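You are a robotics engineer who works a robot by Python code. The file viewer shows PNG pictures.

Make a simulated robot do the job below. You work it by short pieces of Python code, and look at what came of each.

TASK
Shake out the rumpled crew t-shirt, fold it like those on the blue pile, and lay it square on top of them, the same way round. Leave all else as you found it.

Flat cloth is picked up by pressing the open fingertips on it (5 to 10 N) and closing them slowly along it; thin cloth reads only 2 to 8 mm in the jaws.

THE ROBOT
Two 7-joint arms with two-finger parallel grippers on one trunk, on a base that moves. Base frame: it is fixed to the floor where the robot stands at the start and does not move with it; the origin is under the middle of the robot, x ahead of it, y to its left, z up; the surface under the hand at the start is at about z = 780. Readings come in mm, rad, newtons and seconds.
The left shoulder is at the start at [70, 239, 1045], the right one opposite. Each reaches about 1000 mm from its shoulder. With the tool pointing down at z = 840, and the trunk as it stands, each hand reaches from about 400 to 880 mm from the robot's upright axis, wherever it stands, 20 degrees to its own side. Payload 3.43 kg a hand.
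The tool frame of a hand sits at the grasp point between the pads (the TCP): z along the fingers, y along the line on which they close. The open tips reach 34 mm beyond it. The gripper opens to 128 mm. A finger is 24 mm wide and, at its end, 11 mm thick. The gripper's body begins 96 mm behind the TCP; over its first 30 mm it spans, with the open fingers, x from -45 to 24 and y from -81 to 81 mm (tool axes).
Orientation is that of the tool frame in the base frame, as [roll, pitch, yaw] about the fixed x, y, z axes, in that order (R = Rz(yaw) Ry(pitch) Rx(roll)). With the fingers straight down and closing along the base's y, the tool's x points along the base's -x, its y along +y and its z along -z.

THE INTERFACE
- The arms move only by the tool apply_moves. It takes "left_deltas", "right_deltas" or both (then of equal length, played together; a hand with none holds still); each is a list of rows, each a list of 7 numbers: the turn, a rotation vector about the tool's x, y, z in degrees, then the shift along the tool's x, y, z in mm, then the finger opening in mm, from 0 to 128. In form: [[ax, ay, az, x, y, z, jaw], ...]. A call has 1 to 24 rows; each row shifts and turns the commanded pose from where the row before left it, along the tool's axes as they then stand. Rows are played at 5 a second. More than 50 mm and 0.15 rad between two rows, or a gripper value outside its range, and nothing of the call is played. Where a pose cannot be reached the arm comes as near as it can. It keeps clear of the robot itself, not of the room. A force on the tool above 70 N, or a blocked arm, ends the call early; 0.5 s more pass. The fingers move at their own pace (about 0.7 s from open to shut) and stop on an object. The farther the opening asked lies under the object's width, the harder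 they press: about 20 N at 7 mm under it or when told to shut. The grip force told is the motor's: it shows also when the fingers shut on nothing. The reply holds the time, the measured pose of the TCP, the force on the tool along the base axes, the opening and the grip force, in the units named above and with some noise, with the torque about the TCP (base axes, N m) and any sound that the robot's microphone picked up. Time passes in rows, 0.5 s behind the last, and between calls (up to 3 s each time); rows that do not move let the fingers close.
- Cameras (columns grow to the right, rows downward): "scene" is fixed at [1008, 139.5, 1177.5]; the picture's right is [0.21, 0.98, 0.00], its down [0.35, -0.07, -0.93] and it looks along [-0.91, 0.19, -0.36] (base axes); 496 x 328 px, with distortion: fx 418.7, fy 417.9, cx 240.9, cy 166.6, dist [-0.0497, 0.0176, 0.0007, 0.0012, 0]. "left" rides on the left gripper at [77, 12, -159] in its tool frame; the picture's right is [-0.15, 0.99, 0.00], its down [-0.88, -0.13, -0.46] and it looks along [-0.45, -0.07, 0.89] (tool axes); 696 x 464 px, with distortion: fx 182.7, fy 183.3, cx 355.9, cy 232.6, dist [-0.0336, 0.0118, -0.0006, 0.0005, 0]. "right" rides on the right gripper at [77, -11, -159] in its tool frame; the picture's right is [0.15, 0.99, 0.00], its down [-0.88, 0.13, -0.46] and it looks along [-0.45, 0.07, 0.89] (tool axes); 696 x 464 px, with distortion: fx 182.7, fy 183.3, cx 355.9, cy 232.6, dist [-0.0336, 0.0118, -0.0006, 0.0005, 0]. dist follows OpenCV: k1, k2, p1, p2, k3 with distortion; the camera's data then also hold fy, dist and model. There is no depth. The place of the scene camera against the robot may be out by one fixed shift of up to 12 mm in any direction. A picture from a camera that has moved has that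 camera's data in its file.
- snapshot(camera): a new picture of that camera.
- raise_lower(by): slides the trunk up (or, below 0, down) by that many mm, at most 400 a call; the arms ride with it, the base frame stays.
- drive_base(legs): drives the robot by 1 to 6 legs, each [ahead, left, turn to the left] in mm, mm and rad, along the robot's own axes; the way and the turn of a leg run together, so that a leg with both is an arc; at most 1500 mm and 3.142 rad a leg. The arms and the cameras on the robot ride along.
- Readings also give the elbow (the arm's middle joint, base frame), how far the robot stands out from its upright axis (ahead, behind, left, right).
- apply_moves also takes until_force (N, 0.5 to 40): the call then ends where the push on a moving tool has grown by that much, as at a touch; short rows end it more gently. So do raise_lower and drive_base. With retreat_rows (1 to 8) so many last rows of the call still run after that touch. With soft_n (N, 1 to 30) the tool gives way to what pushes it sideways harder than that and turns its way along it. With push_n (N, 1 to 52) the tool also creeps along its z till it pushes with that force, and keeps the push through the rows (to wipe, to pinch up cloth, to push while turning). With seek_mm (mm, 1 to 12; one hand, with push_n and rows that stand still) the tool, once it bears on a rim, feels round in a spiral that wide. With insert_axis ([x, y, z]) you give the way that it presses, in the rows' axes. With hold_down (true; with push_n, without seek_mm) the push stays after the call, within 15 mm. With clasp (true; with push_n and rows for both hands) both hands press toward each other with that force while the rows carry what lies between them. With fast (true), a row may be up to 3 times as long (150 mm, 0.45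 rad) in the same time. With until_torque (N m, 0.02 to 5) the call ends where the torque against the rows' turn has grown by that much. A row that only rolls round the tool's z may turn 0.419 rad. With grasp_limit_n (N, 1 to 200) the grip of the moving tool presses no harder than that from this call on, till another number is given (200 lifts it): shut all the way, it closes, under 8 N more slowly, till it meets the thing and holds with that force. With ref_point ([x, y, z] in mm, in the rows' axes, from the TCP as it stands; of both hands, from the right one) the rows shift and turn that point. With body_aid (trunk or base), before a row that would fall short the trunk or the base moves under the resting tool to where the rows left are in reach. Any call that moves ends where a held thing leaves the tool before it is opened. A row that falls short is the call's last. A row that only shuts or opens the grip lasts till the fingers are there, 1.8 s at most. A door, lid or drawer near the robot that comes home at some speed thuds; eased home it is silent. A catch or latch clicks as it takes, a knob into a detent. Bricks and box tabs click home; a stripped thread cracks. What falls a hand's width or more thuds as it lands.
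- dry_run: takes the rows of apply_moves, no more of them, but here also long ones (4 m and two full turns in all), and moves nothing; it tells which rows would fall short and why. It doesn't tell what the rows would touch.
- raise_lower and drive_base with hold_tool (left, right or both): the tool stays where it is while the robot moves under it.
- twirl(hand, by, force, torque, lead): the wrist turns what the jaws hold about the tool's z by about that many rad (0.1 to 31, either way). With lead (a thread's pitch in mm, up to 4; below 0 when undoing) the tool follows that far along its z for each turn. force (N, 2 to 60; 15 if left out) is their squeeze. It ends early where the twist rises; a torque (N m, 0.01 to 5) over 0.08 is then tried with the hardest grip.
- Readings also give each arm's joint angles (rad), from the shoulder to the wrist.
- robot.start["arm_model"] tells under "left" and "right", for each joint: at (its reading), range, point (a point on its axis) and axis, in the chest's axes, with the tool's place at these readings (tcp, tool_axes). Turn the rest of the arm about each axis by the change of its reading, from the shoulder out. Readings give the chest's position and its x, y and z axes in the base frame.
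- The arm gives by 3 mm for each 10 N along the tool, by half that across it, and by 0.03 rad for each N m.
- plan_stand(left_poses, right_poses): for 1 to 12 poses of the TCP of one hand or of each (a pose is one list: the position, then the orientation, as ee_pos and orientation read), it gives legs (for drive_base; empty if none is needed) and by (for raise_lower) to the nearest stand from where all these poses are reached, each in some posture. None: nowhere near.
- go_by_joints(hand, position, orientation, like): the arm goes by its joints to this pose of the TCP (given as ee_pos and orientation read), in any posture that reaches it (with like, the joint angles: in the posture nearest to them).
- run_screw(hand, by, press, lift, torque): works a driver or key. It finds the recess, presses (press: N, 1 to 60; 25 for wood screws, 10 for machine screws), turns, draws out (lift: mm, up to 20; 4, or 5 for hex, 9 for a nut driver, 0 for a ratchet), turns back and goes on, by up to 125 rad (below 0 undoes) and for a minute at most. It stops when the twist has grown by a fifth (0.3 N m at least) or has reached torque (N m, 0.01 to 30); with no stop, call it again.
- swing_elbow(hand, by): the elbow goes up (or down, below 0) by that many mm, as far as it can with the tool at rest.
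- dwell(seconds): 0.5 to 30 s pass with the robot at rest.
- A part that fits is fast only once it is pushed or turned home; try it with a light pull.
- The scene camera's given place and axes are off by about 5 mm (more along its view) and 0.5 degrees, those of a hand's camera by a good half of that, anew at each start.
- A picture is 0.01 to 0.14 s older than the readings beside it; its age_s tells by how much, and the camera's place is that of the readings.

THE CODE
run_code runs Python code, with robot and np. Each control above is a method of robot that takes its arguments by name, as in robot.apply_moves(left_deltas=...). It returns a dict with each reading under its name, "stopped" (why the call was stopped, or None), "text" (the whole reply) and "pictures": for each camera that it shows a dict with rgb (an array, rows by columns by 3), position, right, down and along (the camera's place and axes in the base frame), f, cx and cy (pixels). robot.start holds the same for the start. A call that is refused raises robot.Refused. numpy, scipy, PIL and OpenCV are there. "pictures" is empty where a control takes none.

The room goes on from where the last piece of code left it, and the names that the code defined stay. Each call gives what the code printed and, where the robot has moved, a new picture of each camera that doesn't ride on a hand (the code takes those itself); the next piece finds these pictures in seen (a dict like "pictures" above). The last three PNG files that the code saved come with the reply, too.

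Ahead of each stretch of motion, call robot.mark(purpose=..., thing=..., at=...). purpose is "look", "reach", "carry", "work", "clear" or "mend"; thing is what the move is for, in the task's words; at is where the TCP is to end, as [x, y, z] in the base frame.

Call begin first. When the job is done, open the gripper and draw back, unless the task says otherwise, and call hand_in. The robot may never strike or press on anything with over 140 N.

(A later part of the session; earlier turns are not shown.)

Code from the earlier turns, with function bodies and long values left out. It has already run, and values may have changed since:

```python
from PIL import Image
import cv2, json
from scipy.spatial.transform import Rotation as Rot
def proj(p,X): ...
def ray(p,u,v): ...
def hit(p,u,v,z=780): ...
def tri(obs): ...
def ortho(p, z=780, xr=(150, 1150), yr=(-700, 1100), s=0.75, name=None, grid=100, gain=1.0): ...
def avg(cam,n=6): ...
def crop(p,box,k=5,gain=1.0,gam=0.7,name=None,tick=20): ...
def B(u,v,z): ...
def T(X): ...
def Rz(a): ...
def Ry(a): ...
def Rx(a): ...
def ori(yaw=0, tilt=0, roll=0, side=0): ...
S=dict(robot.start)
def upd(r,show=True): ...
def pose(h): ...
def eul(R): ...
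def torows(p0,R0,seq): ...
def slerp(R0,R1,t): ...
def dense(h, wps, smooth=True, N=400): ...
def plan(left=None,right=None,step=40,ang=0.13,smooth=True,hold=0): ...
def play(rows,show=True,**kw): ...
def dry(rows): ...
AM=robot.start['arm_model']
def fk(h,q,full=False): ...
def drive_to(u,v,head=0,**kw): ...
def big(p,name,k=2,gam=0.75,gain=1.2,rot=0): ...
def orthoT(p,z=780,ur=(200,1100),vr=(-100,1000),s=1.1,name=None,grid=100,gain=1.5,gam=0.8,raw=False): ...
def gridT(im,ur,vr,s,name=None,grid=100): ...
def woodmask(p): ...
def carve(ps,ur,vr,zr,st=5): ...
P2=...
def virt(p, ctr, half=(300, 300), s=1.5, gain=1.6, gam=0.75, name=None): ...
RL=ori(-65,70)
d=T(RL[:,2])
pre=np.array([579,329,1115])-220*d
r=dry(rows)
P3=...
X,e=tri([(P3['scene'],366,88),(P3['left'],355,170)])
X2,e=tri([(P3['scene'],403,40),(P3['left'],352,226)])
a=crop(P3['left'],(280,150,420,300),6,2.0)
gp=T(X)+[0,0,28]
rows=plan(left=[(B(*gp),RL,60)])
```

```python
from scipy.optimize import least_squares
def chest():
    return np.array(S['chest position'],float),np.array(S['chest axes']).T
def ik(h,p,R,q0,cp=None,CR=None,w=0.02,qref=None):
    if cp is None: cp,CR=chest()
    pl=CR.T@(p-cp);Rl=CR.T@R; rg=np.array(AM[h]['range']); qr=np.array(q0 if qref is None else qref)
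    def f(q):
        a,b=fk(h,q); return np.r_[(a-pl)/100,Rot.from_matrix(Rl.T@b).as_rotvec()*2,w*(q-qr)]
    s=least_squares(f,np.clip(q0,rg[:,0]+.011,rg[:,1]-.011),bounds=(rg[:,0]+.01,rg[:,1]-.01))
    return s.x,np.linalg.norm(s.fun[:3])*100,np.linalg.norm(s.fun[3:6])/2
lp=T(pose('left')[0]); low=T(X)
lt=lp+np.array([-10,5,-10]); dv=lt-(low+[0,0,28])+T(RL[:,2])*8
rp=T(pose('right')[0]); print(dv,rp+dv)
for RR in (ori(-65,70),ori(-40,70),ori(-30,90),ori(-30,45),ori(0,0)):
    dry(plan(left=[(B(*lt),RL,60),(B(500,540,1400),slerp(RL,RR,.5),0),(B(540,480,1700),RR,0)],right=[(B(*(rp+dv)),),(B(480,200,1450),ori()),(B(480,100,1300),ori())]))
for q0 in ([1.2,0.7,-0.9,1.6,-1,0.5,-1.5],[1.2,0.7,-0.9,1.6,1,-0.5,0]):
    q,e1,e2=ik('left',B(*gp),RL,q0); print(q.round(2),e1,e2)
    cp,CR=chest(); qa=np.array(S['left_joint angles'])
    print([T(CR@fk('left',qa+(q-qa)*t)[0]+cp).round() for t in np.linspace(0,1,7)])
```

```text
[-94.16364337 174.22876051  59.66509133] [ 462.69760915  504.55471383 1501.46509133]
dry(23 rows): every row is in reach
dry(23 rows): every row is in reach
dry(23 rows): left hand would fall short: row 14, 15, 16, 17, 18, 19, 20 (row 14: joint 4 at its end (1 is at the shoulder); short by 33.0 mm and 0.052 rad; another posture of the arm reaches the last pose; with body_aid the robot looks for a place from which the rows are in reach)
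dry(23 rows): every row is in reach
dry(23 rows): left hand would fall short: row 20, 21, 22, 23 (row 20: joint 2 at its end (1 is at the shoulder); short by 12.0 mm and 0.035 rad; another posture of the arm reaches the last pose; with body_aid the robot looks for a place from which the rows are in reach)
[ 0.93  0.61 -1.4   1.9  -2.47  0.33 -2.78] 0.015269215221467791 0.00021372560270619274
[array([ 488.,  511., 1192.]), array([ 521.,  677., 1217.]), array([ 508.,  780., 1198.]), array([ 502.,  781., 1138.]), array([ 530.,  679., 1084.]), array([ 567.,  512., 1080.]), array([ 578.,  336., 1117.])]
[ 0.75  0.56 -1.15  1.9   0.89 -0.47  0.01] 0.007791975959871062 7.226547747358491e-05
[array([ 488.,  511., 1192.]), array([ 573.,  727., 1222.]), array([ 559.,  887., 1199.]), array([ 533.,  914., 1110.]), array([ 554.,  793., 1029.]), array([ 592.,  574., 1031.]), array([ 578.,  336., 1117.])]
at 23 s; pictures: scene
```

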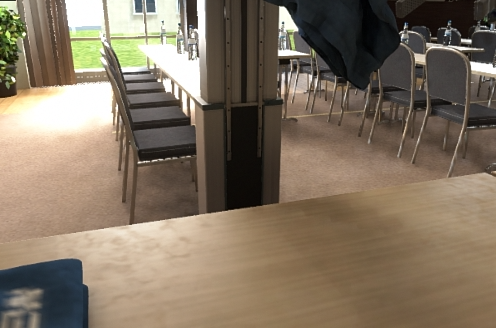

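```python
dv=lp-(low+[0,0,20])
robot.mark(purpose='carry',thing='hem of the t-shirt, into the left hand',at=B(*(rp+dv)).tolist())
rows=plan(left=[(None,None,80),(None,None,70)],right=[(B(*(rp+dv*[0.7,0.6,0.9])),),(B(*(rp+dv)),)],step=22,hold=2)
dry(rows); play(rows)
P4={c:avg(c,3) for c in ['scene','left']}
a=crop(P4['left'],(260,130,450,310),5,2.0,name='a.png')
print(proj(P4['left'],pose('left')[0]))
```

```text
dry(13 rows): every row is in reach
stopped: None t 26.1 base [-57.4, 381.9, 0.103] chest z 1444.9
  left uvz [ 489.2  512.2 1190.4] F [0.4, 0.4, 0.2] open 69.3 0.1 q [-1.16  2.42  0.32  2.27 -1.33 -0.67  2.71]
  right uvz [ 467.2  504.6 1522.5] F [-0.3, -0.2, -1.9] open 7.5 11.9 q [ 2.16  0.01 -1.48  1.42 -1.    1.74 -1.66]
[355.14805538 229.68625093]
at 26 s; pictures: scene, a.png
```

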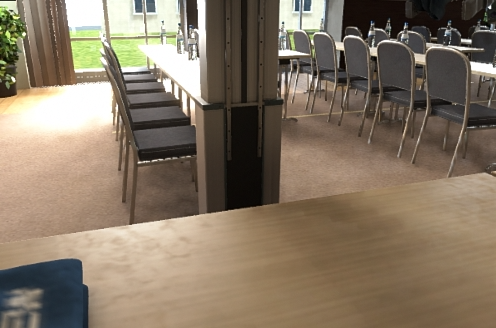

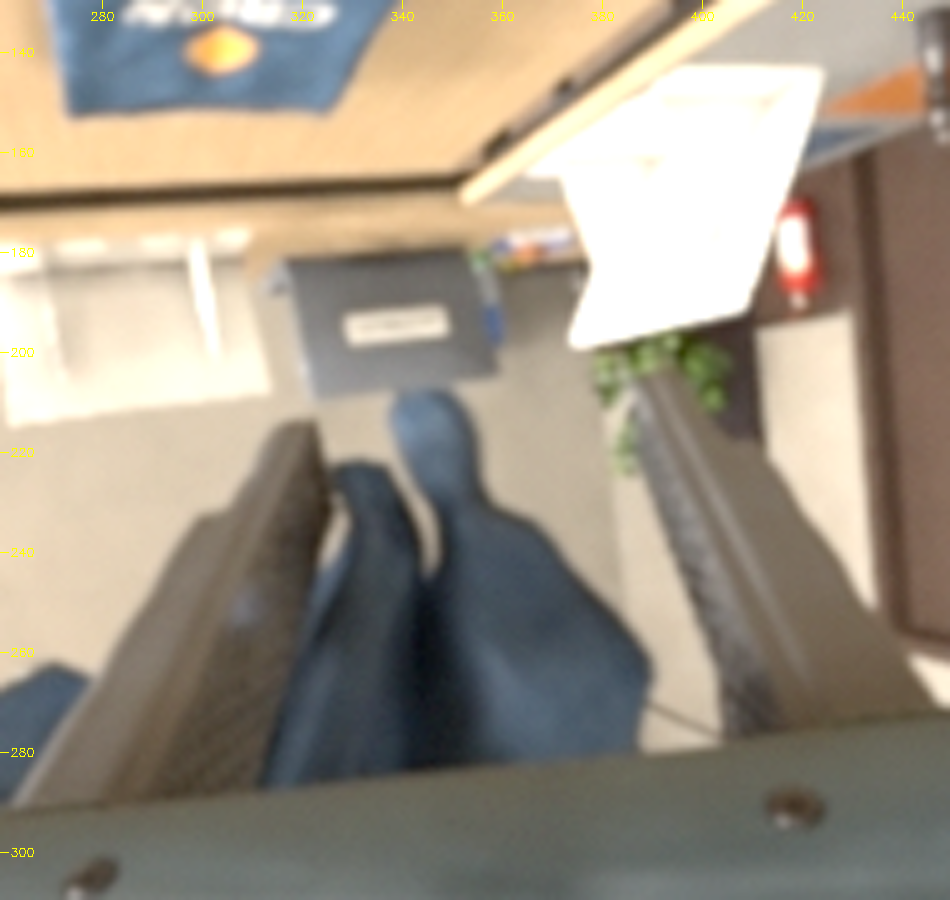

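```python
robot.mark(purpose='reach',thing='hem of the t-shirt',at=pose('left')[0].tolist())
play({'left':[[0,0,0,0,0,0,35],[0,0,0,0,0,0,0],[0,0,0,0,0,0,0]]})
P4={c:avg(c,3) for c in ['left']}
a=crop(P4['left'],(260,130,450,310),5,2.0,name='a.png')
```

```text
stopped: None t 27.8 base [-57.4, 381.9, 0.103] chest z 1444.9
  left uvz [ 489.2  512.1 1190.3] F [0.4, 0.0, -0.4] open 4.6 20.6 q [-1.16  2.42  0.32  2.27 -1.33 -0.67  2.7 ]
  right uvz [ 467.2  504.5 1522.5] F [0.5, -0.2, -1.4] open 7.5 12.1 q [ 2.16  0.01 -1.48  1.42 -1.    1.74 -1.66]
at 28 s; pictures: scene, a.png
```

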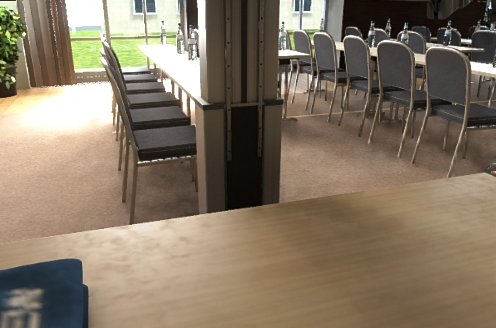

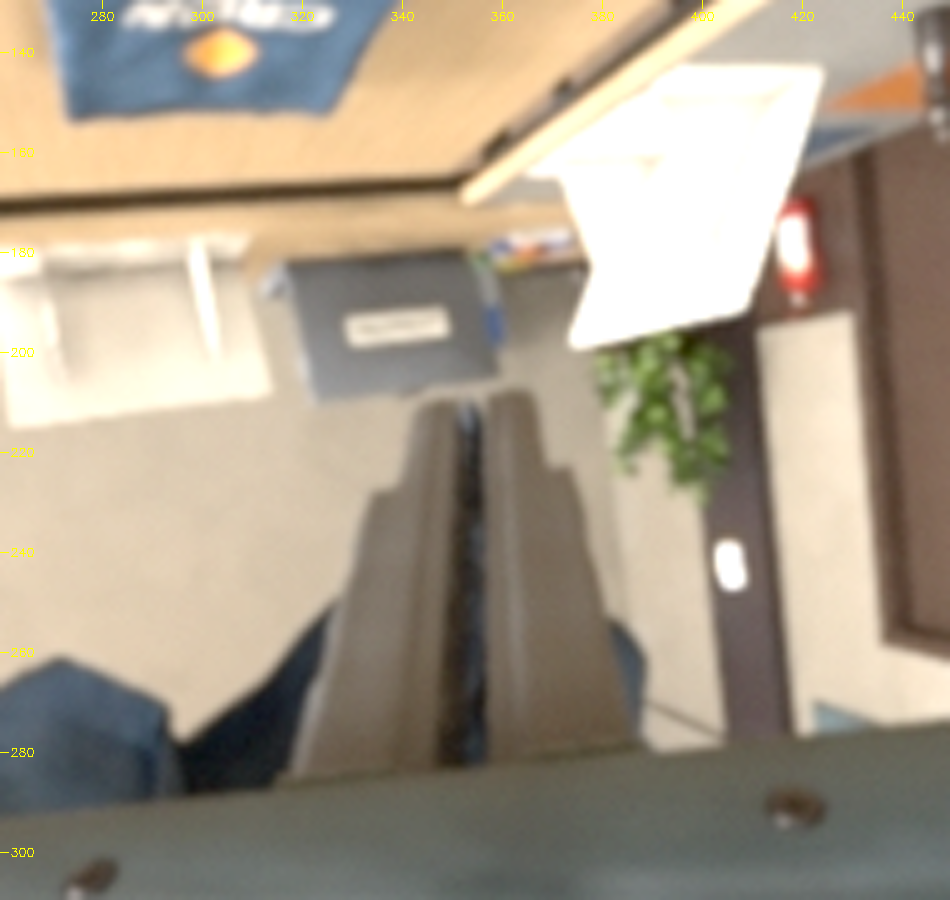

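```python
RL2=ori(-45,70)
rows=plan(left=[(B(492,530,1260),RL,0),(B(505,540,1400),slerp(RL,RL2,.4),0),(B(520,510,1500),slerp(RL,RL2,.7),0),(B(560,410,1680),RL2,0)],
          right=[(B(500,340,1490),ori(),0),(B(510,250,1430),ori(10,10),0),(B(490,190,1400),ori(25,25),100),(B(440,80,1230),ori(65,70),100)])
r=dry(rows)
if 'every row is in reach' in r['text']:
    robot.mark(purpose='work',thing='crew t-shirt (shake out: hang it from the hem)',at=B(560,410,1680).tolist())
    r=play(rows)
    print(r['text'][:300])
    P5={c:avg(c,3) for c in ['scene','right']}
    crop(P5['scene'],(220,0,496,260),4,3.0,name='a.png'); virt(P5['right'],(560,410,1250),(300,480),1.2,name='b.png')
```

```text
dry(21 rows): right hand would fall short: row 18, 19, 20, 21 (row 18: joint 7 at its end (1 is at the shoulder); short by 19.0 mm and 0.087 rad; another posture of the arm reaches the last pose; with body_aid the robot looks for a place from which the rows are in reach)
at 28 s; pictures: scene
```

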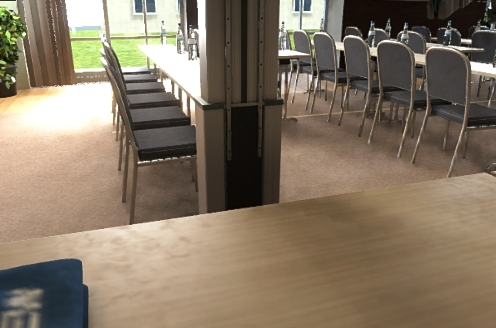

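```python
LW=[(B(492,530,1260),RL,0),(B(505,540,1400),slerp(RL,RL2,.4),0),(B(520,510,1500),slerp(RL,RL2,.7),0),(B(560,410,1680),RL2,0)]
for nm,RE,pe in [('y45t65',ori(45,65),(440,100,1230)),('y55t55',ori(55,55),(440,80,1280)),('y65t70r-40',ori(65,70,-40),(440,80,1230)),('y65t70r40',ori(65,70,40),(440,80,1230)),('side',ori(65,70,-80),(440,80,1230))]:
    rows=plan(left=LW,right=[(B(500,340,1490),ori(),0),(B(510,250,1430),slerp(ori(),RE,.15),0),(B(490,190,1400),slerp(ori(),RE,.4),100),(B(*pe),RE,100)])
    print(nm); r=dry(rows)
```

```text
y45t65
dry(19 rows): right hand would fall short: row 16, 17, 18, 19 (row 16: joint 4 at its end (1 is at the shoulder); short by 18.0 mm and 0.07 rad; another posture of the arm reaches the last pose; with body_aid the robot looks for a place from which the rows are in reach)
y55t55
dry(18 rows): right hand would fall short: row 17, 18 (row 17: joint 7 at its end (1 is at the shoulder); short by 18.0 mm and 0.087 rad; another posture of the arm reaches the last pose; with body_aid the robot looks for a place from which the rows are in reach)
y65t70r-40
dry(18 rows): right hand would fall short: row 18 (row 18: joint 6, 7 at its end (1 is at the shoulder); short by 18.0 mm and 0.052 rad; another posture of the arm reaches the last pose; with body_aid the robot looks for a place from which the rows are in reach)
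y65t70r40
dry(24 rows): right hand would fall short: row 18, 19, 20, 21, 22, 23, 24 (row 18: joint 7 at its end (1 is at the shoulder); short by 7.0 mm and 0.052 rad; another posture of the arm reaches the last pose; with body_aid the robot looks for a place from which the rows are in reach)
side
dry(18 rows): every row is in reach
at 28 s; pictures: scene
```

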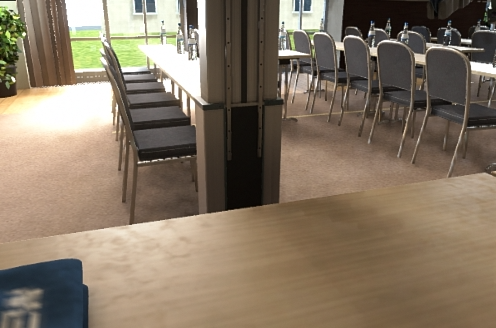

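```python
RE=ori(65,70,-80)
rows=plan(left=LW,right=[(B(500,340,1490),ori(),0),(B(510,250,1430),slerp(ori(),RE,.15),0),(B(490,190,1400),slerp(ori(),RE,.4),100),(B(440,80,1230),RE,100)],hold=2)
robot.mark(purpose='work',thing='crew t-shirt (shake out: hang it from the hem)',at=B(560,410,1680).tolist())
r=play(rows)
print(r['text'][:300])
P5={c:avg(c,3) for c in ['scene','right']}
crop(P5['scene'],(220,0,496,260),4,3.0,name='a.png'); virt(P5['right'],(560,410,1250),(300,480),1.2,name='b.png');
```

```text
stopped: None t 38.3 base [-57.4, 381.9, 0.103] chest z 1444.7
  left uvz [ 561.3  415.5 1683.2] F [0.0, -0.1, -2.1] open 4.3 19.8 q [-0.64  2.44  1.32  1.99  1.55 -0.6   0.87]
  right uvz [ 443.7   83.5 1228.1] F [-0.2, 0.4, -0.1] open 100.2 0.1 q [-0.06  0.73  0.38  2.17 -1.33  1.32 -2.51]
t: 38.3
left_ee_pos: [517.3, 469.2, 1683.2]
left_orientation: [3.132, 1.224, 2.454]
left_contact_force: [0.0, -0.1, -2.1]
left_mean force: [0.18, -0.19, -1.18]
left_ft_torque: [0.0, 0.01, -0.02]
left_opening: 4.3
left_finger_force: 19.8
left_joint angles: [-0.642, 2.445, 1.318, 1.993, 1.546, -0.604,
at 38 s; pictures: scene, a.png, b.png
```

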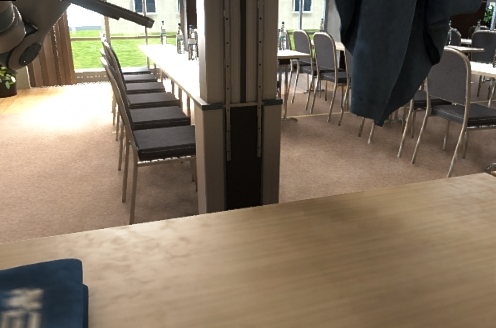

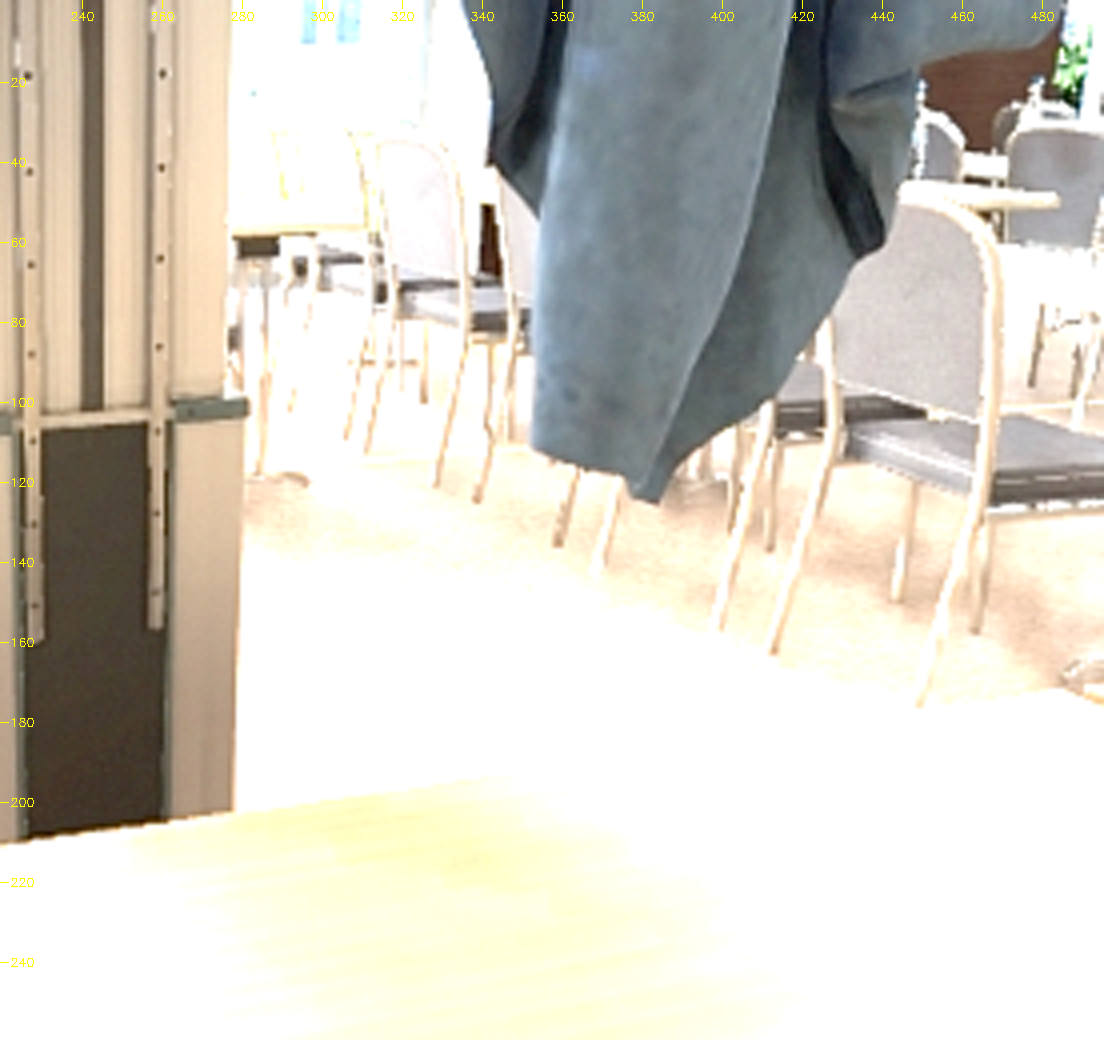

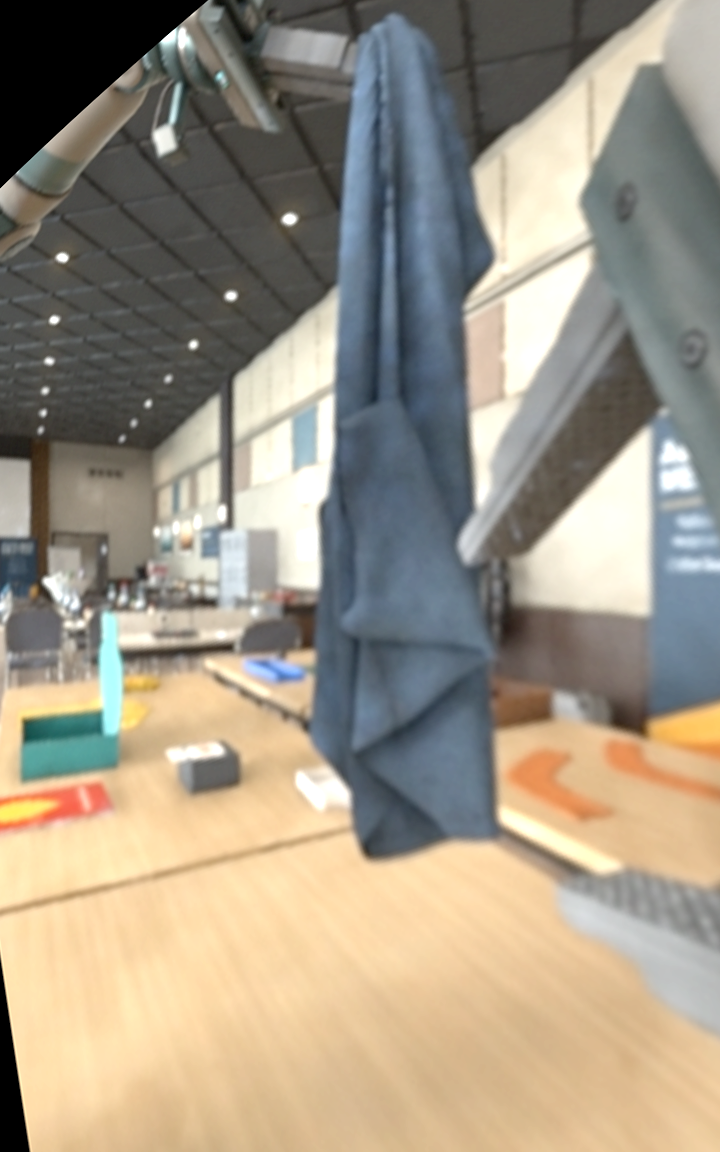

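```python
P5={c:avg(c,8) for c in ['scene','right']}
def enh(im,lo=None,hi=None):
    g=im.astype(float).mean(-1); m=(im[...,2].astype(float)>im[...,0]*1.15)
    lo=np.percentile(g[m],1) if lo is None else lo; hi=np.percentile(g[m],99) if hi is None else hi
    return (np.clip((im.astype(float)-lo*0.7)/(hi*1.2-lo*0.7),0,1)*255).astype(np.uint8)
im,bk=virt(P5['right'],(560,410,1230),(150,260),2.2,gain=1,gam=1); Image.fromarray(enh(im)).save('a.png')
crop(P5['scene'],(320,0,496,140),7,4.0,gam=1.0,name='b.png');
for nm,(x,y),(su,sv) in [('a',(370,857),(382,125)),('b',(495,838),(382,125)),('b2',(495,838),(353,111)),('a2',(370,857),(353,111))]:
    _,bk0=virt(P5['right'],(560,410,1250),(300,480),1.2); uv=bk0(x,y)
    X,e=tri([(P5['scene'],su,sv),(P5['right'],*uv)]); print(nm,T(X).round(),e)
```

```text
a [ 555.  386. 1027.] [array([-0.1,  0.3]), array([0.2, 0. ])]
b [ 632.  327. 1051.] [array([-1.1,  1.9]), array([0.9, 0.1])]
b2 [ 610.  302. 1064.] [array([-0.7,  1.1]), array([0.6, 0.1])]
a2 [ 535.  352. 1045.] [array([ 0.2, -0.3]), array([-0.2, -0. ])]
at 41 s; pictures: a.png, b.png
```

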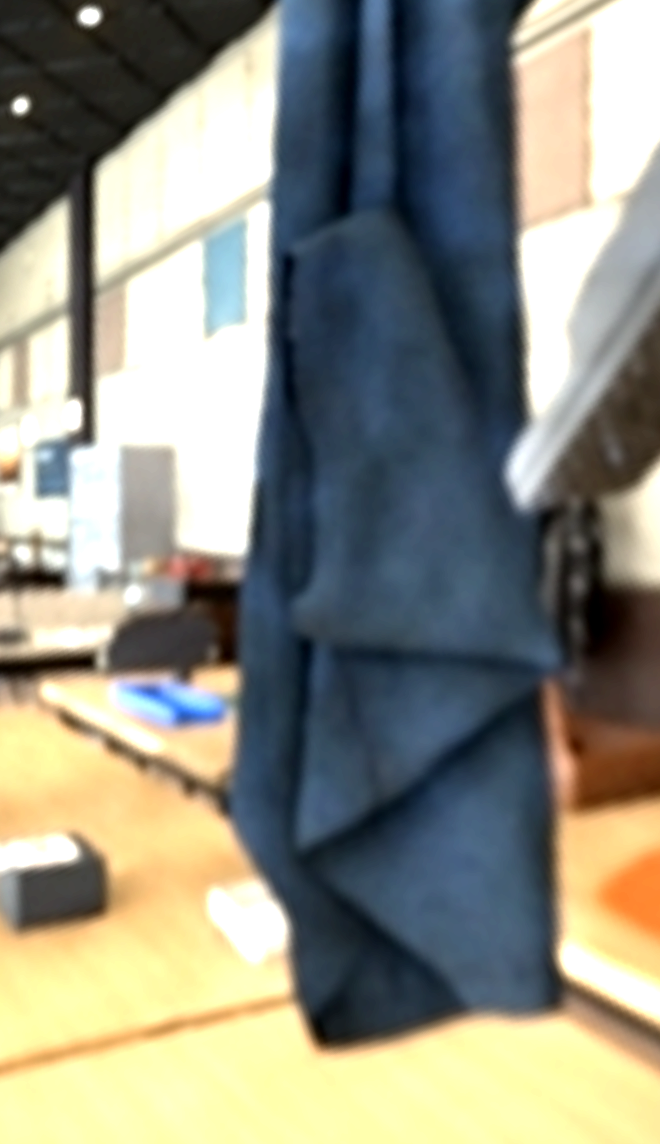

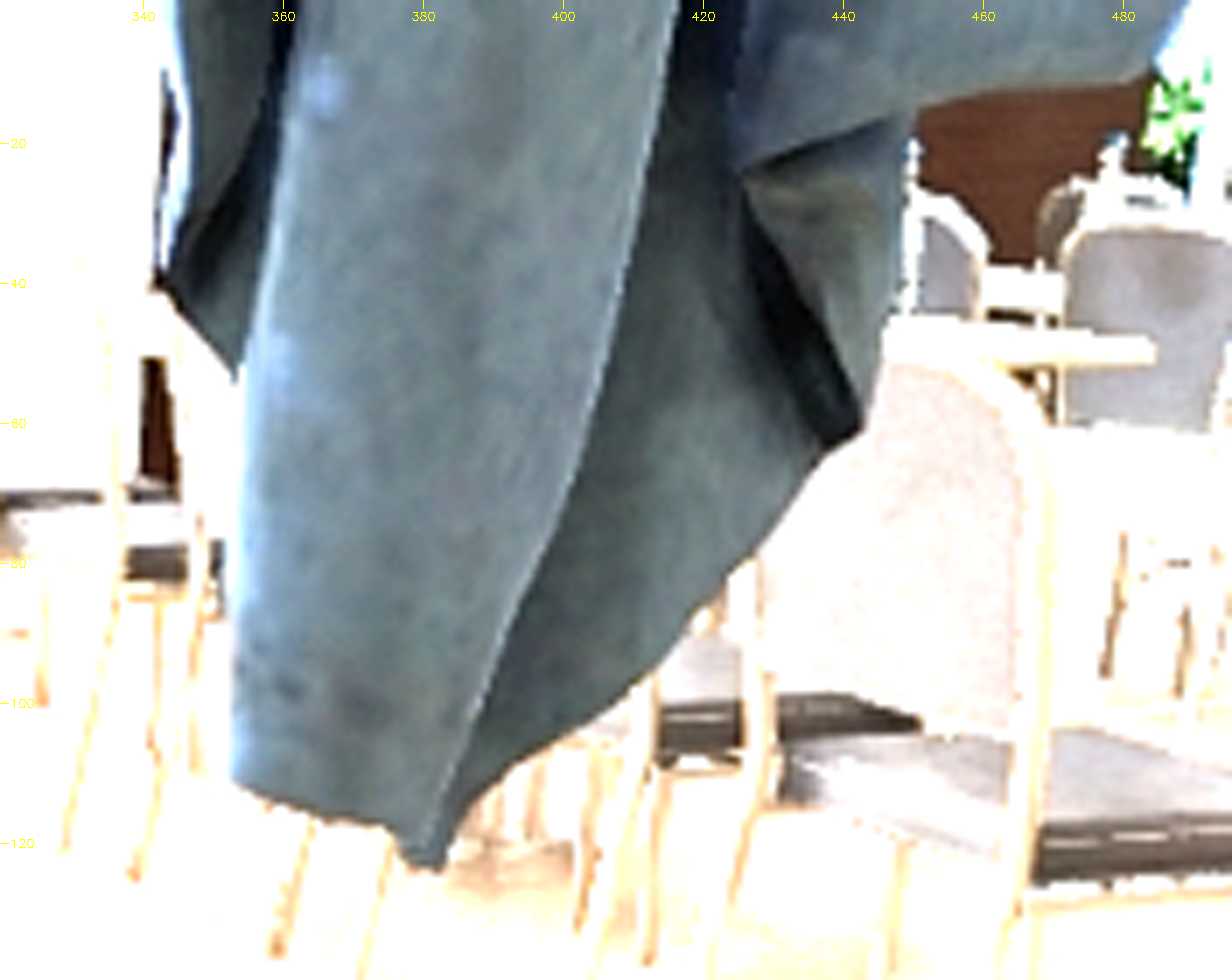

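```python
RG=ori(68,88,-180)
rows=plan(right=[(B(500,150,1070),RG,80)])
r=dry(rows)
if 'every row is in reach' in r['text']:
    robot.mark(purpose='reach',thing='shoulder of the t-shirt',at=B(500,150,1070).tolist())
    r=play(rows)
    P6={c:avg(c,6) for c in ['scene','right']}
    im,bk6=virt(P6['right'],(560,380,1170),(170,220),2.5,gain=1,gam=1); Image.fromarray(enh(im)).save('a.png')
```

```text
dry(15 rows): every row is in reach
stopped: None t 45.9 base [-57.4, 381.9, 0.103] chest z 1444.7
  left uvz [ 561.7  415.6 1683. ] F [-0.3, 0.1, -1.4] open 4.3 19.9 q [-0.64  2.44  1.32  1.99  1.55 -0.6   0.87]
  right uvz [ 498.   148.7 1071.4] F [-0.7, -0.7, 0.3] open 80.4 0.0 q [-0.04  0.55  0.01  1.71 -1.1   1.13 -1.46]
at 46 s; pictures: scene, a.png
```

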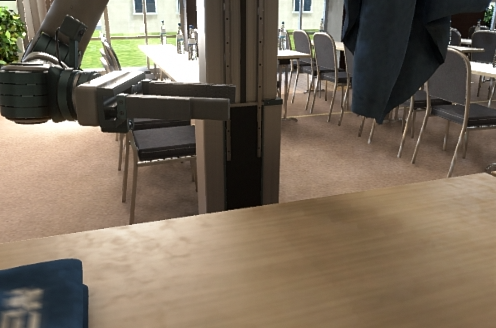

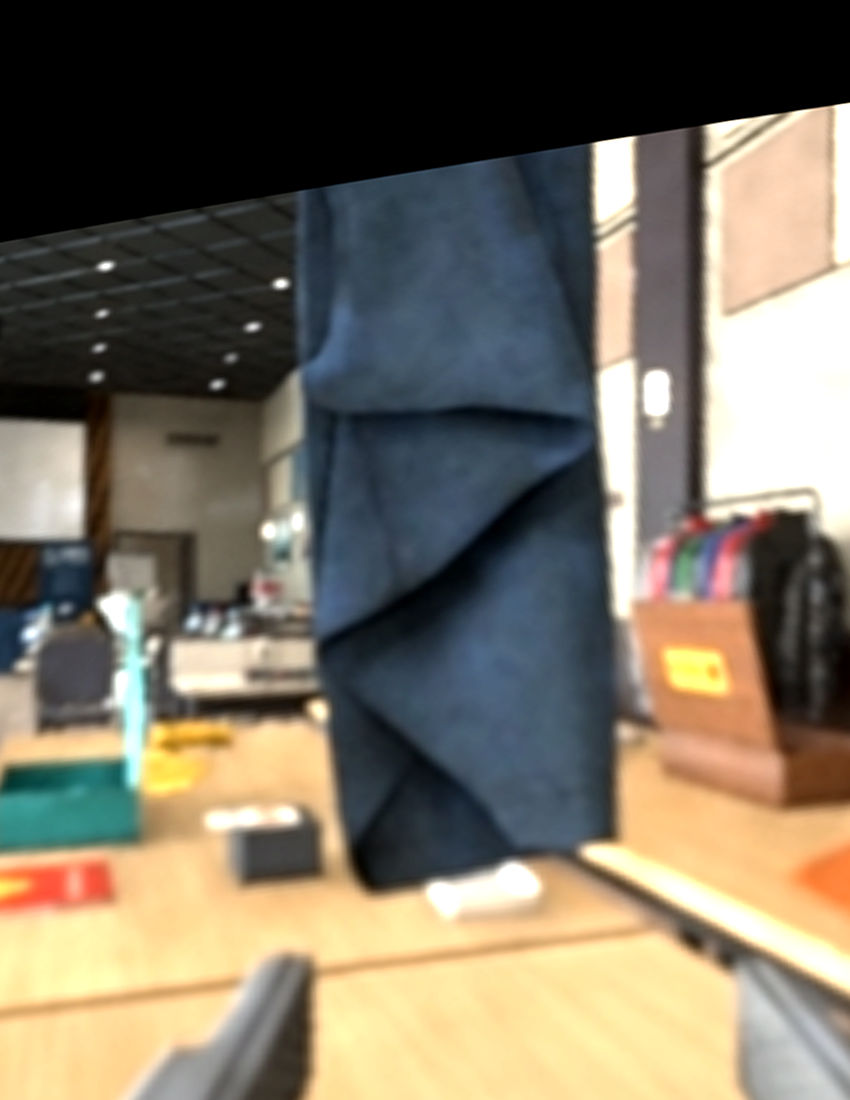

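```python
_,bk5=virt(P5['right'],(560,410,1230),(150,260),2.2)
pts={'tipB':((320,1045),(370,888)),'tipA':((470,1012),(515,848)),'neckfold':((560,1008),(615,838)),'shfoldA':((300,850),(322,643)),'seamA':((380,800),(400,585)),'slvfold':((557,668),(594,432)),'slvtip':((293,610),(305,380))}
for k,(a,b) in pts.items():
    X,e=tri([(P5['right'],*bk5(*a)),(P6['right'],*bk6(*b))]); print(k,T(X).round(),np.round(e,1).tolist(),'scene',proj(P6['scene'],X).round())
X,e=tri([(P5['right'],*bk5(300,850)),(P6['right'],*bk6(322,643)),(P6['scene'],342,40)]);print(T(X),e)
X,e=tri([(P5['right'],*bk5(560,1008)),(P6['right'],*bk6(615,838)),(P6['scene'],353,111)]);print(T(X),e)
X,e=tri([(P5['right'],*bk5(320,1045)),(P6['right'],*bk6(370,888)),(P6['scene'],382,124)]);print(T(X),e)
crop(P6['scene'],(320,0,496,140),7,4.0,gam=1.0,name='b.png');
```

```text
tipB [ 534.  371. 1039.] [[0.3, 0.4], [-0.4, 0.4]] scene [364. 114.]
tipA [ 571.  318. 1064.] [[0.2, 0.3], [-0.3, 0.3]] scene [346. 104.]
neckfold [ 594.  292. 1072.] [[0.3, 0.6], [-0.7, 0.5]] scene [338. 103.]
shfoldA [ 505.  333. 1134.] [[0.5, 1.0], [-1.1, 1.0]] scene [334.  41.]
seamA [ 526.  312. 1154.] [[0.3, 0.7], [-0.9, 0.7]] scene [329.  27.]
slvfold [ 579.  277. 1202.] [[0.1, 0.3], [-0.4, 0.3]] scene [327. -17.]
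slvtip [ 499.  329. 1223.] [[0.2, 0.5], [-0.6, 0.6]] scene [334. -30.]
[ 508.28683052  341.25217824 1133.99182995] [array([1.6, 0.8]), array([-0.4,  1. ]), array([-0.8,  1.7])]
[ 604.47476245  306.54173029 1065.06174558] [array([1. , 0.1]), array([0. , 1.8]), array([-0.2, -0.9])]
[ 543.76372678  394.35173388 1027.86415076] [array([ 1. , -0.5]), array([0.9, 2.1]), array([-0.1, -1.7])]
at 46 s; pictures: b.png
```

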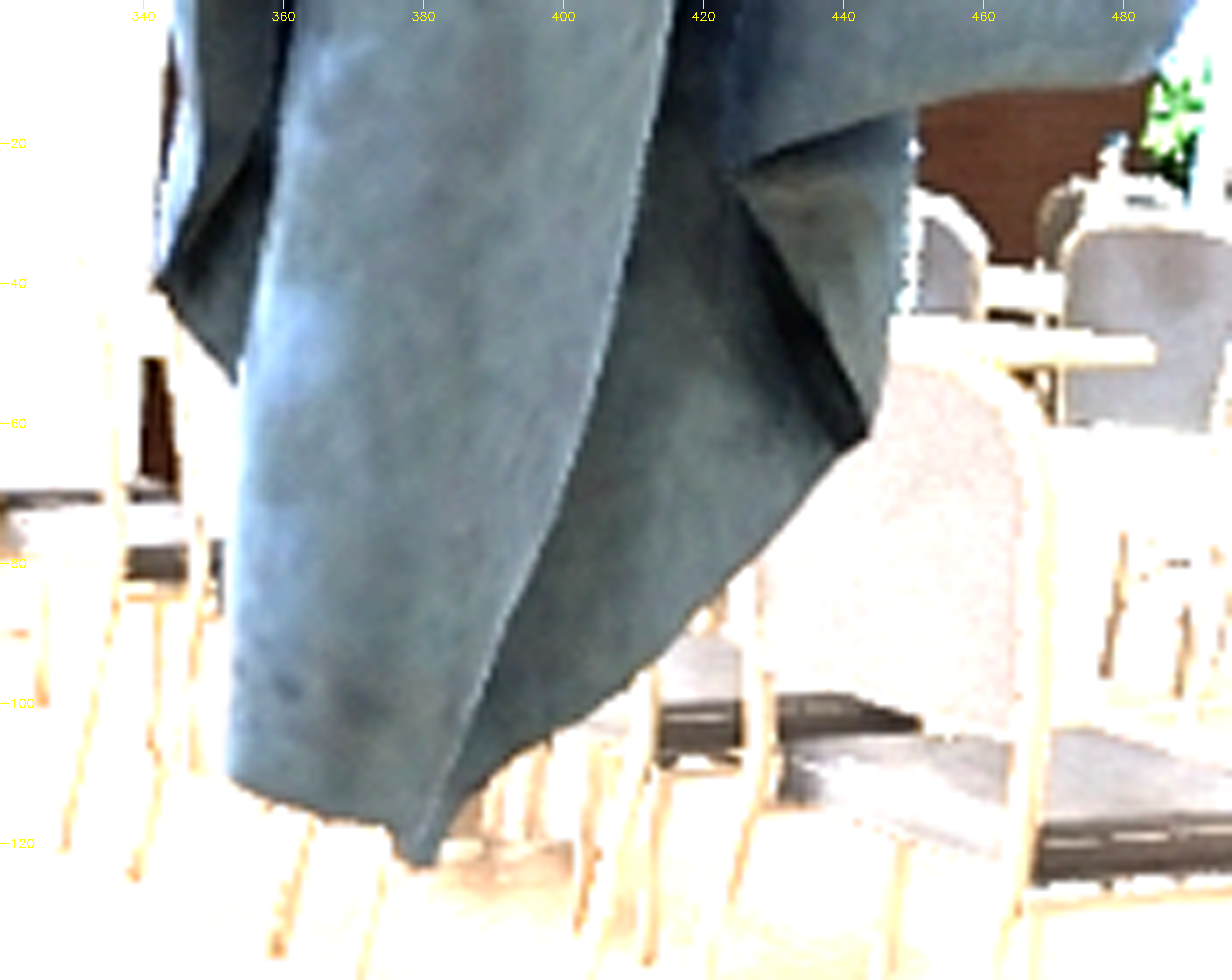

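```python
RG2=ori(5,88,-180)
rows=plan(right=[(B(435,240,1115),slerp(RG,RG2,.55),70),(B(425,333,1155),RG2,60)])
r=dry(rows)
r2=dry(plan(right=[(B(435,240,1115),slerp(RG,RG2,.55),70),(B(425,333,1155),RG2,60),(B(510,341,1155),RG2,60)]))
if 'every row is in reach' in r2['text']:
    robot.mark(purpose='reach',thing='shoulder of the t-shirt',at=B(510,341,1155).tolist())
    r=play(rows)
    P7={c:avg(c,4) for c in ['scene','right']}
    im,bk7=virt(P7['right'],(520,350,1150),(150,170),3,gain=1,gam=1); Image.fromarray(enh(im)).save('a.png')
```

```text
dry(10 rows): right hand would fall short: row 9, 10 (row 9: the arm would meet the robot's body; short by 22.0 mm and 0.105 rad; another posture of the arm reaches the last pose; with body_aid the robot looks for a place from which the rows are in reach)
dry(12 rows): right hand would fall short: row 8, 9, 10, 12 (row 8: the arm would meet the robot's body; short by 8.0 mm and 0.035 rad; another posture of the arm reaches the last pose; with body_aid the robot looks for a place from which the rows are in reach)
at 46 s; pictures: scene
```

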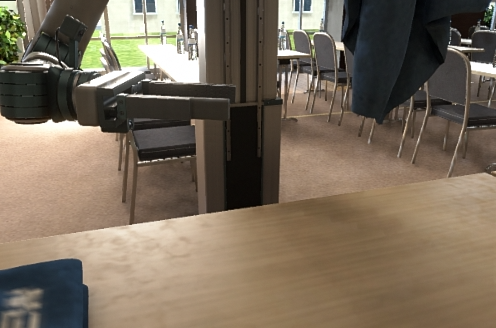

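```python
RG2=ori(25,88,-180); RL3=ori(0,70)
cor=np.array([615,309,1134.]); dd=T(RG2[:,2])
pre=cor+[0,0,20]-110*dd
rows=plan(left=[(B(600,400,1683),RL3,0)],right=[(B(*pre),RG2,60)],ang=0.09,hold=3)
r=dry(rows)
r2=dry(plan(left=[(B(600,400,1683),RL3,0),(None,)],right=[(B(*pre),RG2,60),(B(*(cor+[0,0,20])),RG2,60)]))
if 'every row is in reach' in r2['text']:
    robot.mark(purpose='reach',thing='shoulder of the t-shirt',at=B(*(cor+[0,0,20])).tolist())
    r=play(rows)
    P7={c:avg(c,4) for c in ['scene','right']}
    im,bk7=virt(P7['right'],(620,330,1150),(150,170),3,gain=1,gam=1); Image.fromarray(enh(im)).save('a.png')
    crop(P7['scene'],(300,0,496,160),6,4.0,gam=1.0,name='b.png');
```

```text
dry(13 rows): left hand would fall short: row 5, 6, 7, 8, 9, 10 (row 5: joint 2 at its end (1 is at the shoulder); short by 4.0 mm and 0.07 rad; another posture of the arm reaches the last pose; with body_aid the robot looks for a place from which the rows are in reach)
dry(10 rows): left hand would fall short: row 3, 4, 5, 6, 7 (row 3: joint 2 at its end (1 is at the shoulder); short by 3.0 mm and 0.035 rad; another posture of the arm reaches the last pose; with body_aid the robot looks for a place from which the rows are in reach)
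at 46 s; pictures: scene
```

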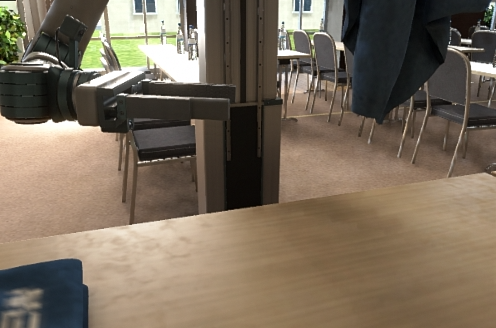

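```python
def rot_about(pt,c0,c1,a): 
    return np.array(c1)+Rz(a)@(np.array(pt)-np.array(c0))
l0=T(pose('left')[0]); best=None
for (lu,lv,lz,ya) in [(590,470,1683,-5),(580,500,1683,-5),(570,480,1683,-15),(580,520,1683,0)]:
    cor=rot_about([508,341,1134],l0,[lu,lv,lz],ya+45)
    RG2=ori(30,88,-180); dd=T(RG2[:,2]); pre=cor+[0,0,20]-110*dd
    print(lu,lv,ya,cor.round(),proj(P6['scene'],B(*cor)).round())
    r2=dry(plan(left=[(B(lu,lv,lz),ori(ya,70),0),(None,)],right=[(B(*pre),RG2,60),(B(*(cor+[0,0,20])),RG2,60)]))
```

```text
590 470 -5 [ 597.  378. 1134.] [408.  47.]
dry(9 rows): left hand would fall short: row 6 (row 6: joint 2 at its end (1 is at the shoulder); short by 1.0 mm and 0.087 rad; another posture of the arm reaches the last pose; with body_aid the robot looks for a place from which the rows are in reach)
580 500 -5 [ 587.  408. 1134.] [423.  46.]
dry(9 rows): every row is in reach
570 480 -15 [ 561.  389. 1134.] [396.  44.]
dry(9 rows): every row is in reach
580 520 0 [ 595.  429. 1134.] [442.  46.]
dry(10 rows): every row is in reach
at 46 s; pictures: scene
```

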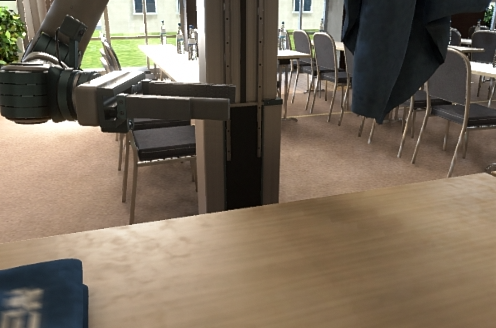

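```python
cor=rot_about([508,341,1134],l0,[580,500,1683],40); RG2=ori(28,88,-180); dd=T(RG2[:,2]); pre=cor+[0,0,20]-110*dd
rows=plan(left=[(B(580,500,1683),ori(-5,70),0)],right=[(B(*pre),RG2,60)],ang=0.09,hold=3)
r=dry(rows)
if 'every row is in reach' in r['text']:
    robot.mark(purpose='reach',thing='shoulder of the t-shirt',at=B(*(cor+[0,0,20])).tolist())
    r=play(rows)
    P7={c:avg(c,4) for c in ['scene','right']}
    im,bk7=virt(P7['right'],(590,420,1150),(150,170),3,gain=1,gam=1); Image.fromarray(enh(im)).save('a.png')
    crop(P7['scene'],(300,0,496,160),6,4.0,gam=1.0,name='b.png');
```

```text
dry(12 rows): every row is in reach
stopped: None t 49.8 base [-57.4, 381.9, 0.103] chest z 1445.1
  left uvz [ 579.1  497.8 1681.2] F [-0.8, 0.2, 0.0] open 4.3 19.8 q [-0.54  2.56  1.28  2.07  1.24 -1.22  1.52]
  right uvz [ 489.8  358.5 1158. ] F [-0.1, -0.2, -0.5] open 60.5 0.1 q [-0.26 -0.13 -0.23  2.33 -2.68  0.68 -0.58]
at 50 s; pictures: scene, a.png, b.png
```

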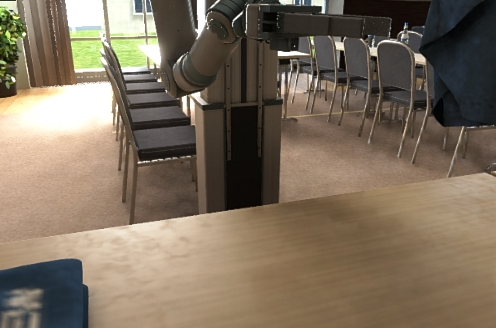

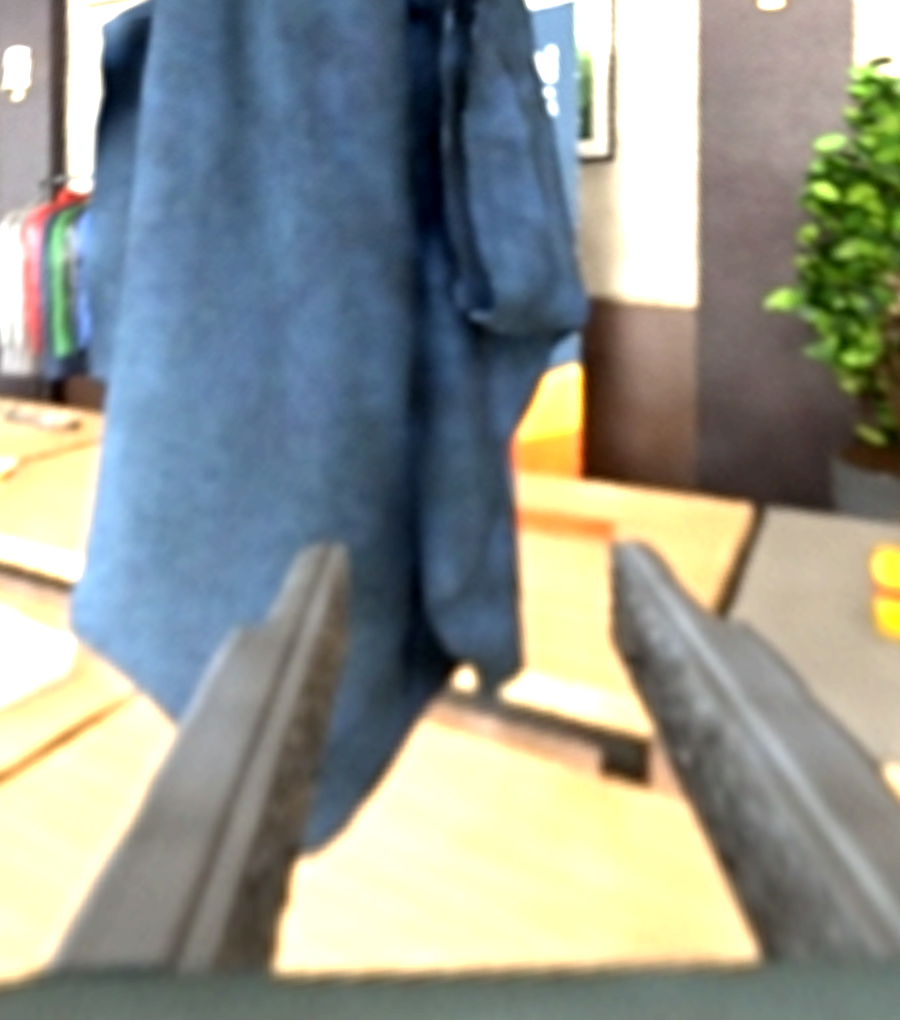

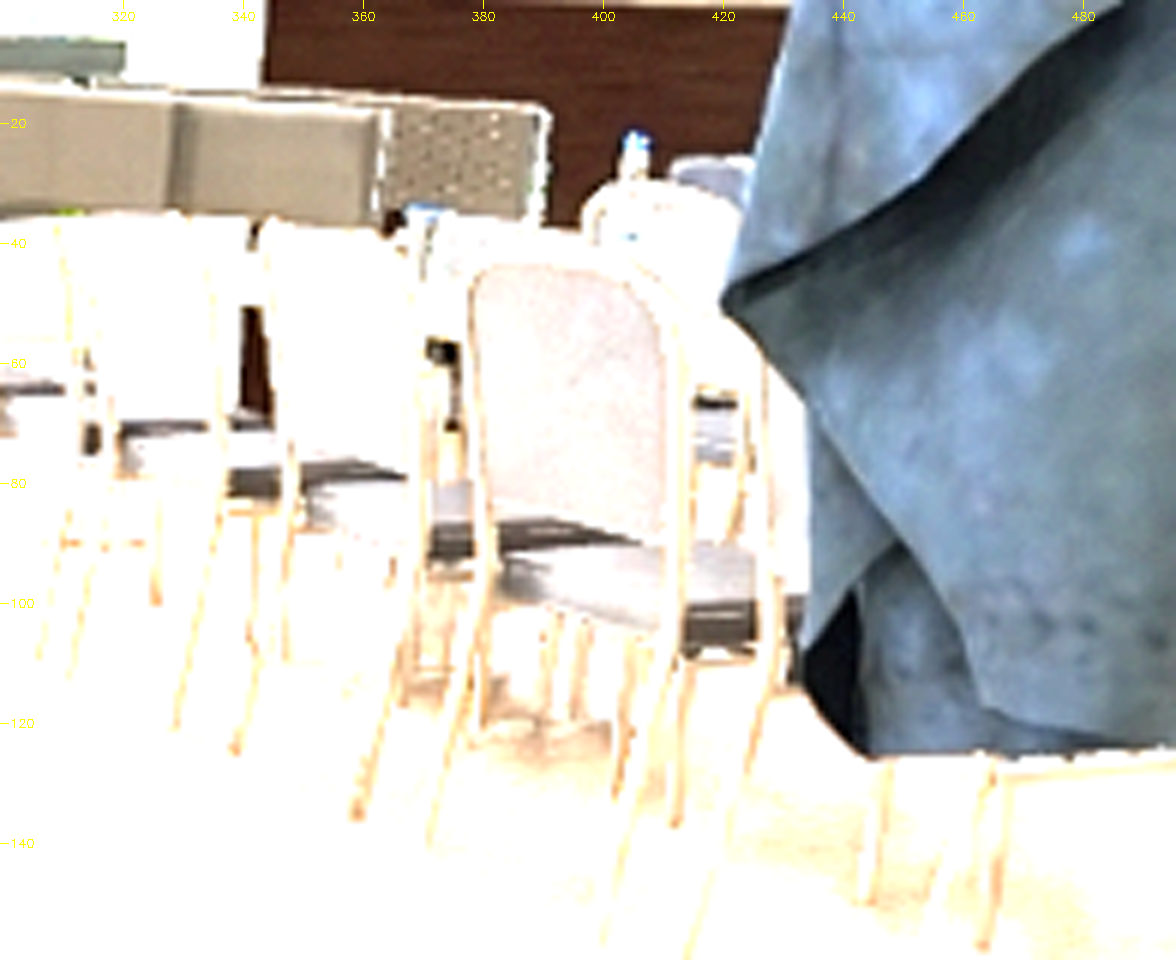

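```python
X,e=tri([(P7['scene'],420,49),(P7['right'],*bk7(457,660))]); print(T(X),e)
cor=T(X); RG3=ori(24,88,-180); dd=T(RG3[:,2])
gp=cor+[0,0,18]+6*dd
rows=plan(right=[(B(*(gp-50*dd)),RG3,56),(B(*gp),RG3,50)],step=25)
rows['right']+=[[0,0,0,0,0,0,25],[0,0,0,0,0,0,0],[0,0,0,0,0,0,0]]
r=dry(rows)
if 'every row is in reach' in r['text'] and np.linalg.norm(cor-[587,408,1134])<25:
    robot.mark(purpose='reach',thing='shoulder of the t-shirt',at=B(*gp).tolist())
    play(rows)
    P8={c:avg(c,3) for c in ['scene','right']}
    im,bk8=virt(P8['right'],(590,420,1150),(150,170),3,gain=1,gam=1); Image.fromarray(enh(im)).save('a.png')
    crop(P8['scene'],(300,0,496,160),6,4.0,gam=1.0,name='b.png');
```

```text
[ 571.62639275  411.06729687 1120.8860342 ] [array([-5. ,  6.5]), array([-0.8, -6.2])]
dry(8 rows): right hand would fall short: row 2, 3 (row 2: the arm would meet the robot's body; short by 19.0 mm and 0.017 rad; another posture of the arm reaches the last pose; with body_aid the robot looks for a place from which the rows are in reach)
at 51 s; pictures: scene
```

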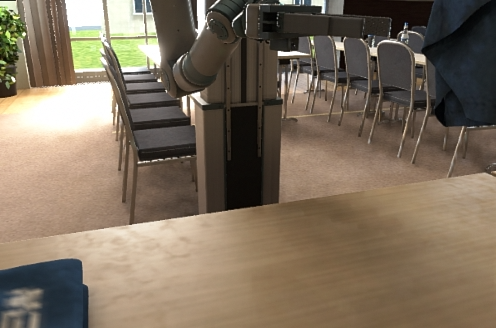

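```python
for q in [(445,620),(457,620),(440,640)]:
    X,e=tri([(P7['scene'],420,49),(P7['right'],*bk7(*q))]); print(T(X),e)
cor=T(tri([(P7['scene'],420,49),(P7['right'],*bk7(457,620))])[0])
RG3=ori(30,88,-180); dd=T(RG3[:,2])
gp=cor+[0,0,18]+6*dd
rows=plan(right=[(B(*(gp-50*dd)),RG3,56),(B(*gp),RG3,50)],step=25)
rows['right']+=[[0,0,0,0,0,0,25],[0,0,0,0,0,0,0],[0,0,0,0,0,0,0]]
r=dry(rows)
if 'every row is in reach' in r['text'] and np.linalg.norm(cor-[587,408,1134])<25:
    robot.mark(purpose='reach',thing='shoulder of the t-shirt',at=B(*gp).tolist())
    play(rows)
    P8={c:avg(c,3) for c in ['scene','right']}
    im,bk8=virt(P8['right'],(590,420,1150),(150,170),3,gain=1,gam=1); Image.fromarray(enh(im)).save('a.png')
    crop(P8['scene'],(300,0,496,160),6,4.0,gam=1.0,name='b.png');
```

```text
[ 572.89519601  414.06577002 1125.70486772] [array([-1.8,  2.6]), array([-0.3, -2.4])]
[ 575.64135151  411.42111639 1125.61668517] [array([-2.1,  2.9]), array([-0.3, -2.7])]
[ 569.86906508  414.95536096 1123.32434588] [array([-3.1,  4.3]), array([-0.5, -4.1])]
dry(8 rows): every row is in reach
stopped: None t 62.7 base [-57.4, 381.9, 0.103] chest z 1444.9
  left uvz [ 578.8  498.1 1681.2] F [-0.1, 0.2, 0.1] open 4.3 20.0 q [-0.54  2.56  1.28  2.07  1.24 -1.22  1.52]
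  right uvz [ 581.7  414.8 1141.2] F [-0.4, 0.3, 0.2] open 6.2 4.5 q [-0.02 -0.14 -0.31  2.04 -2.76  0.59 -0.47]
at 63 s; pictures: scene, a.png, b.png
```

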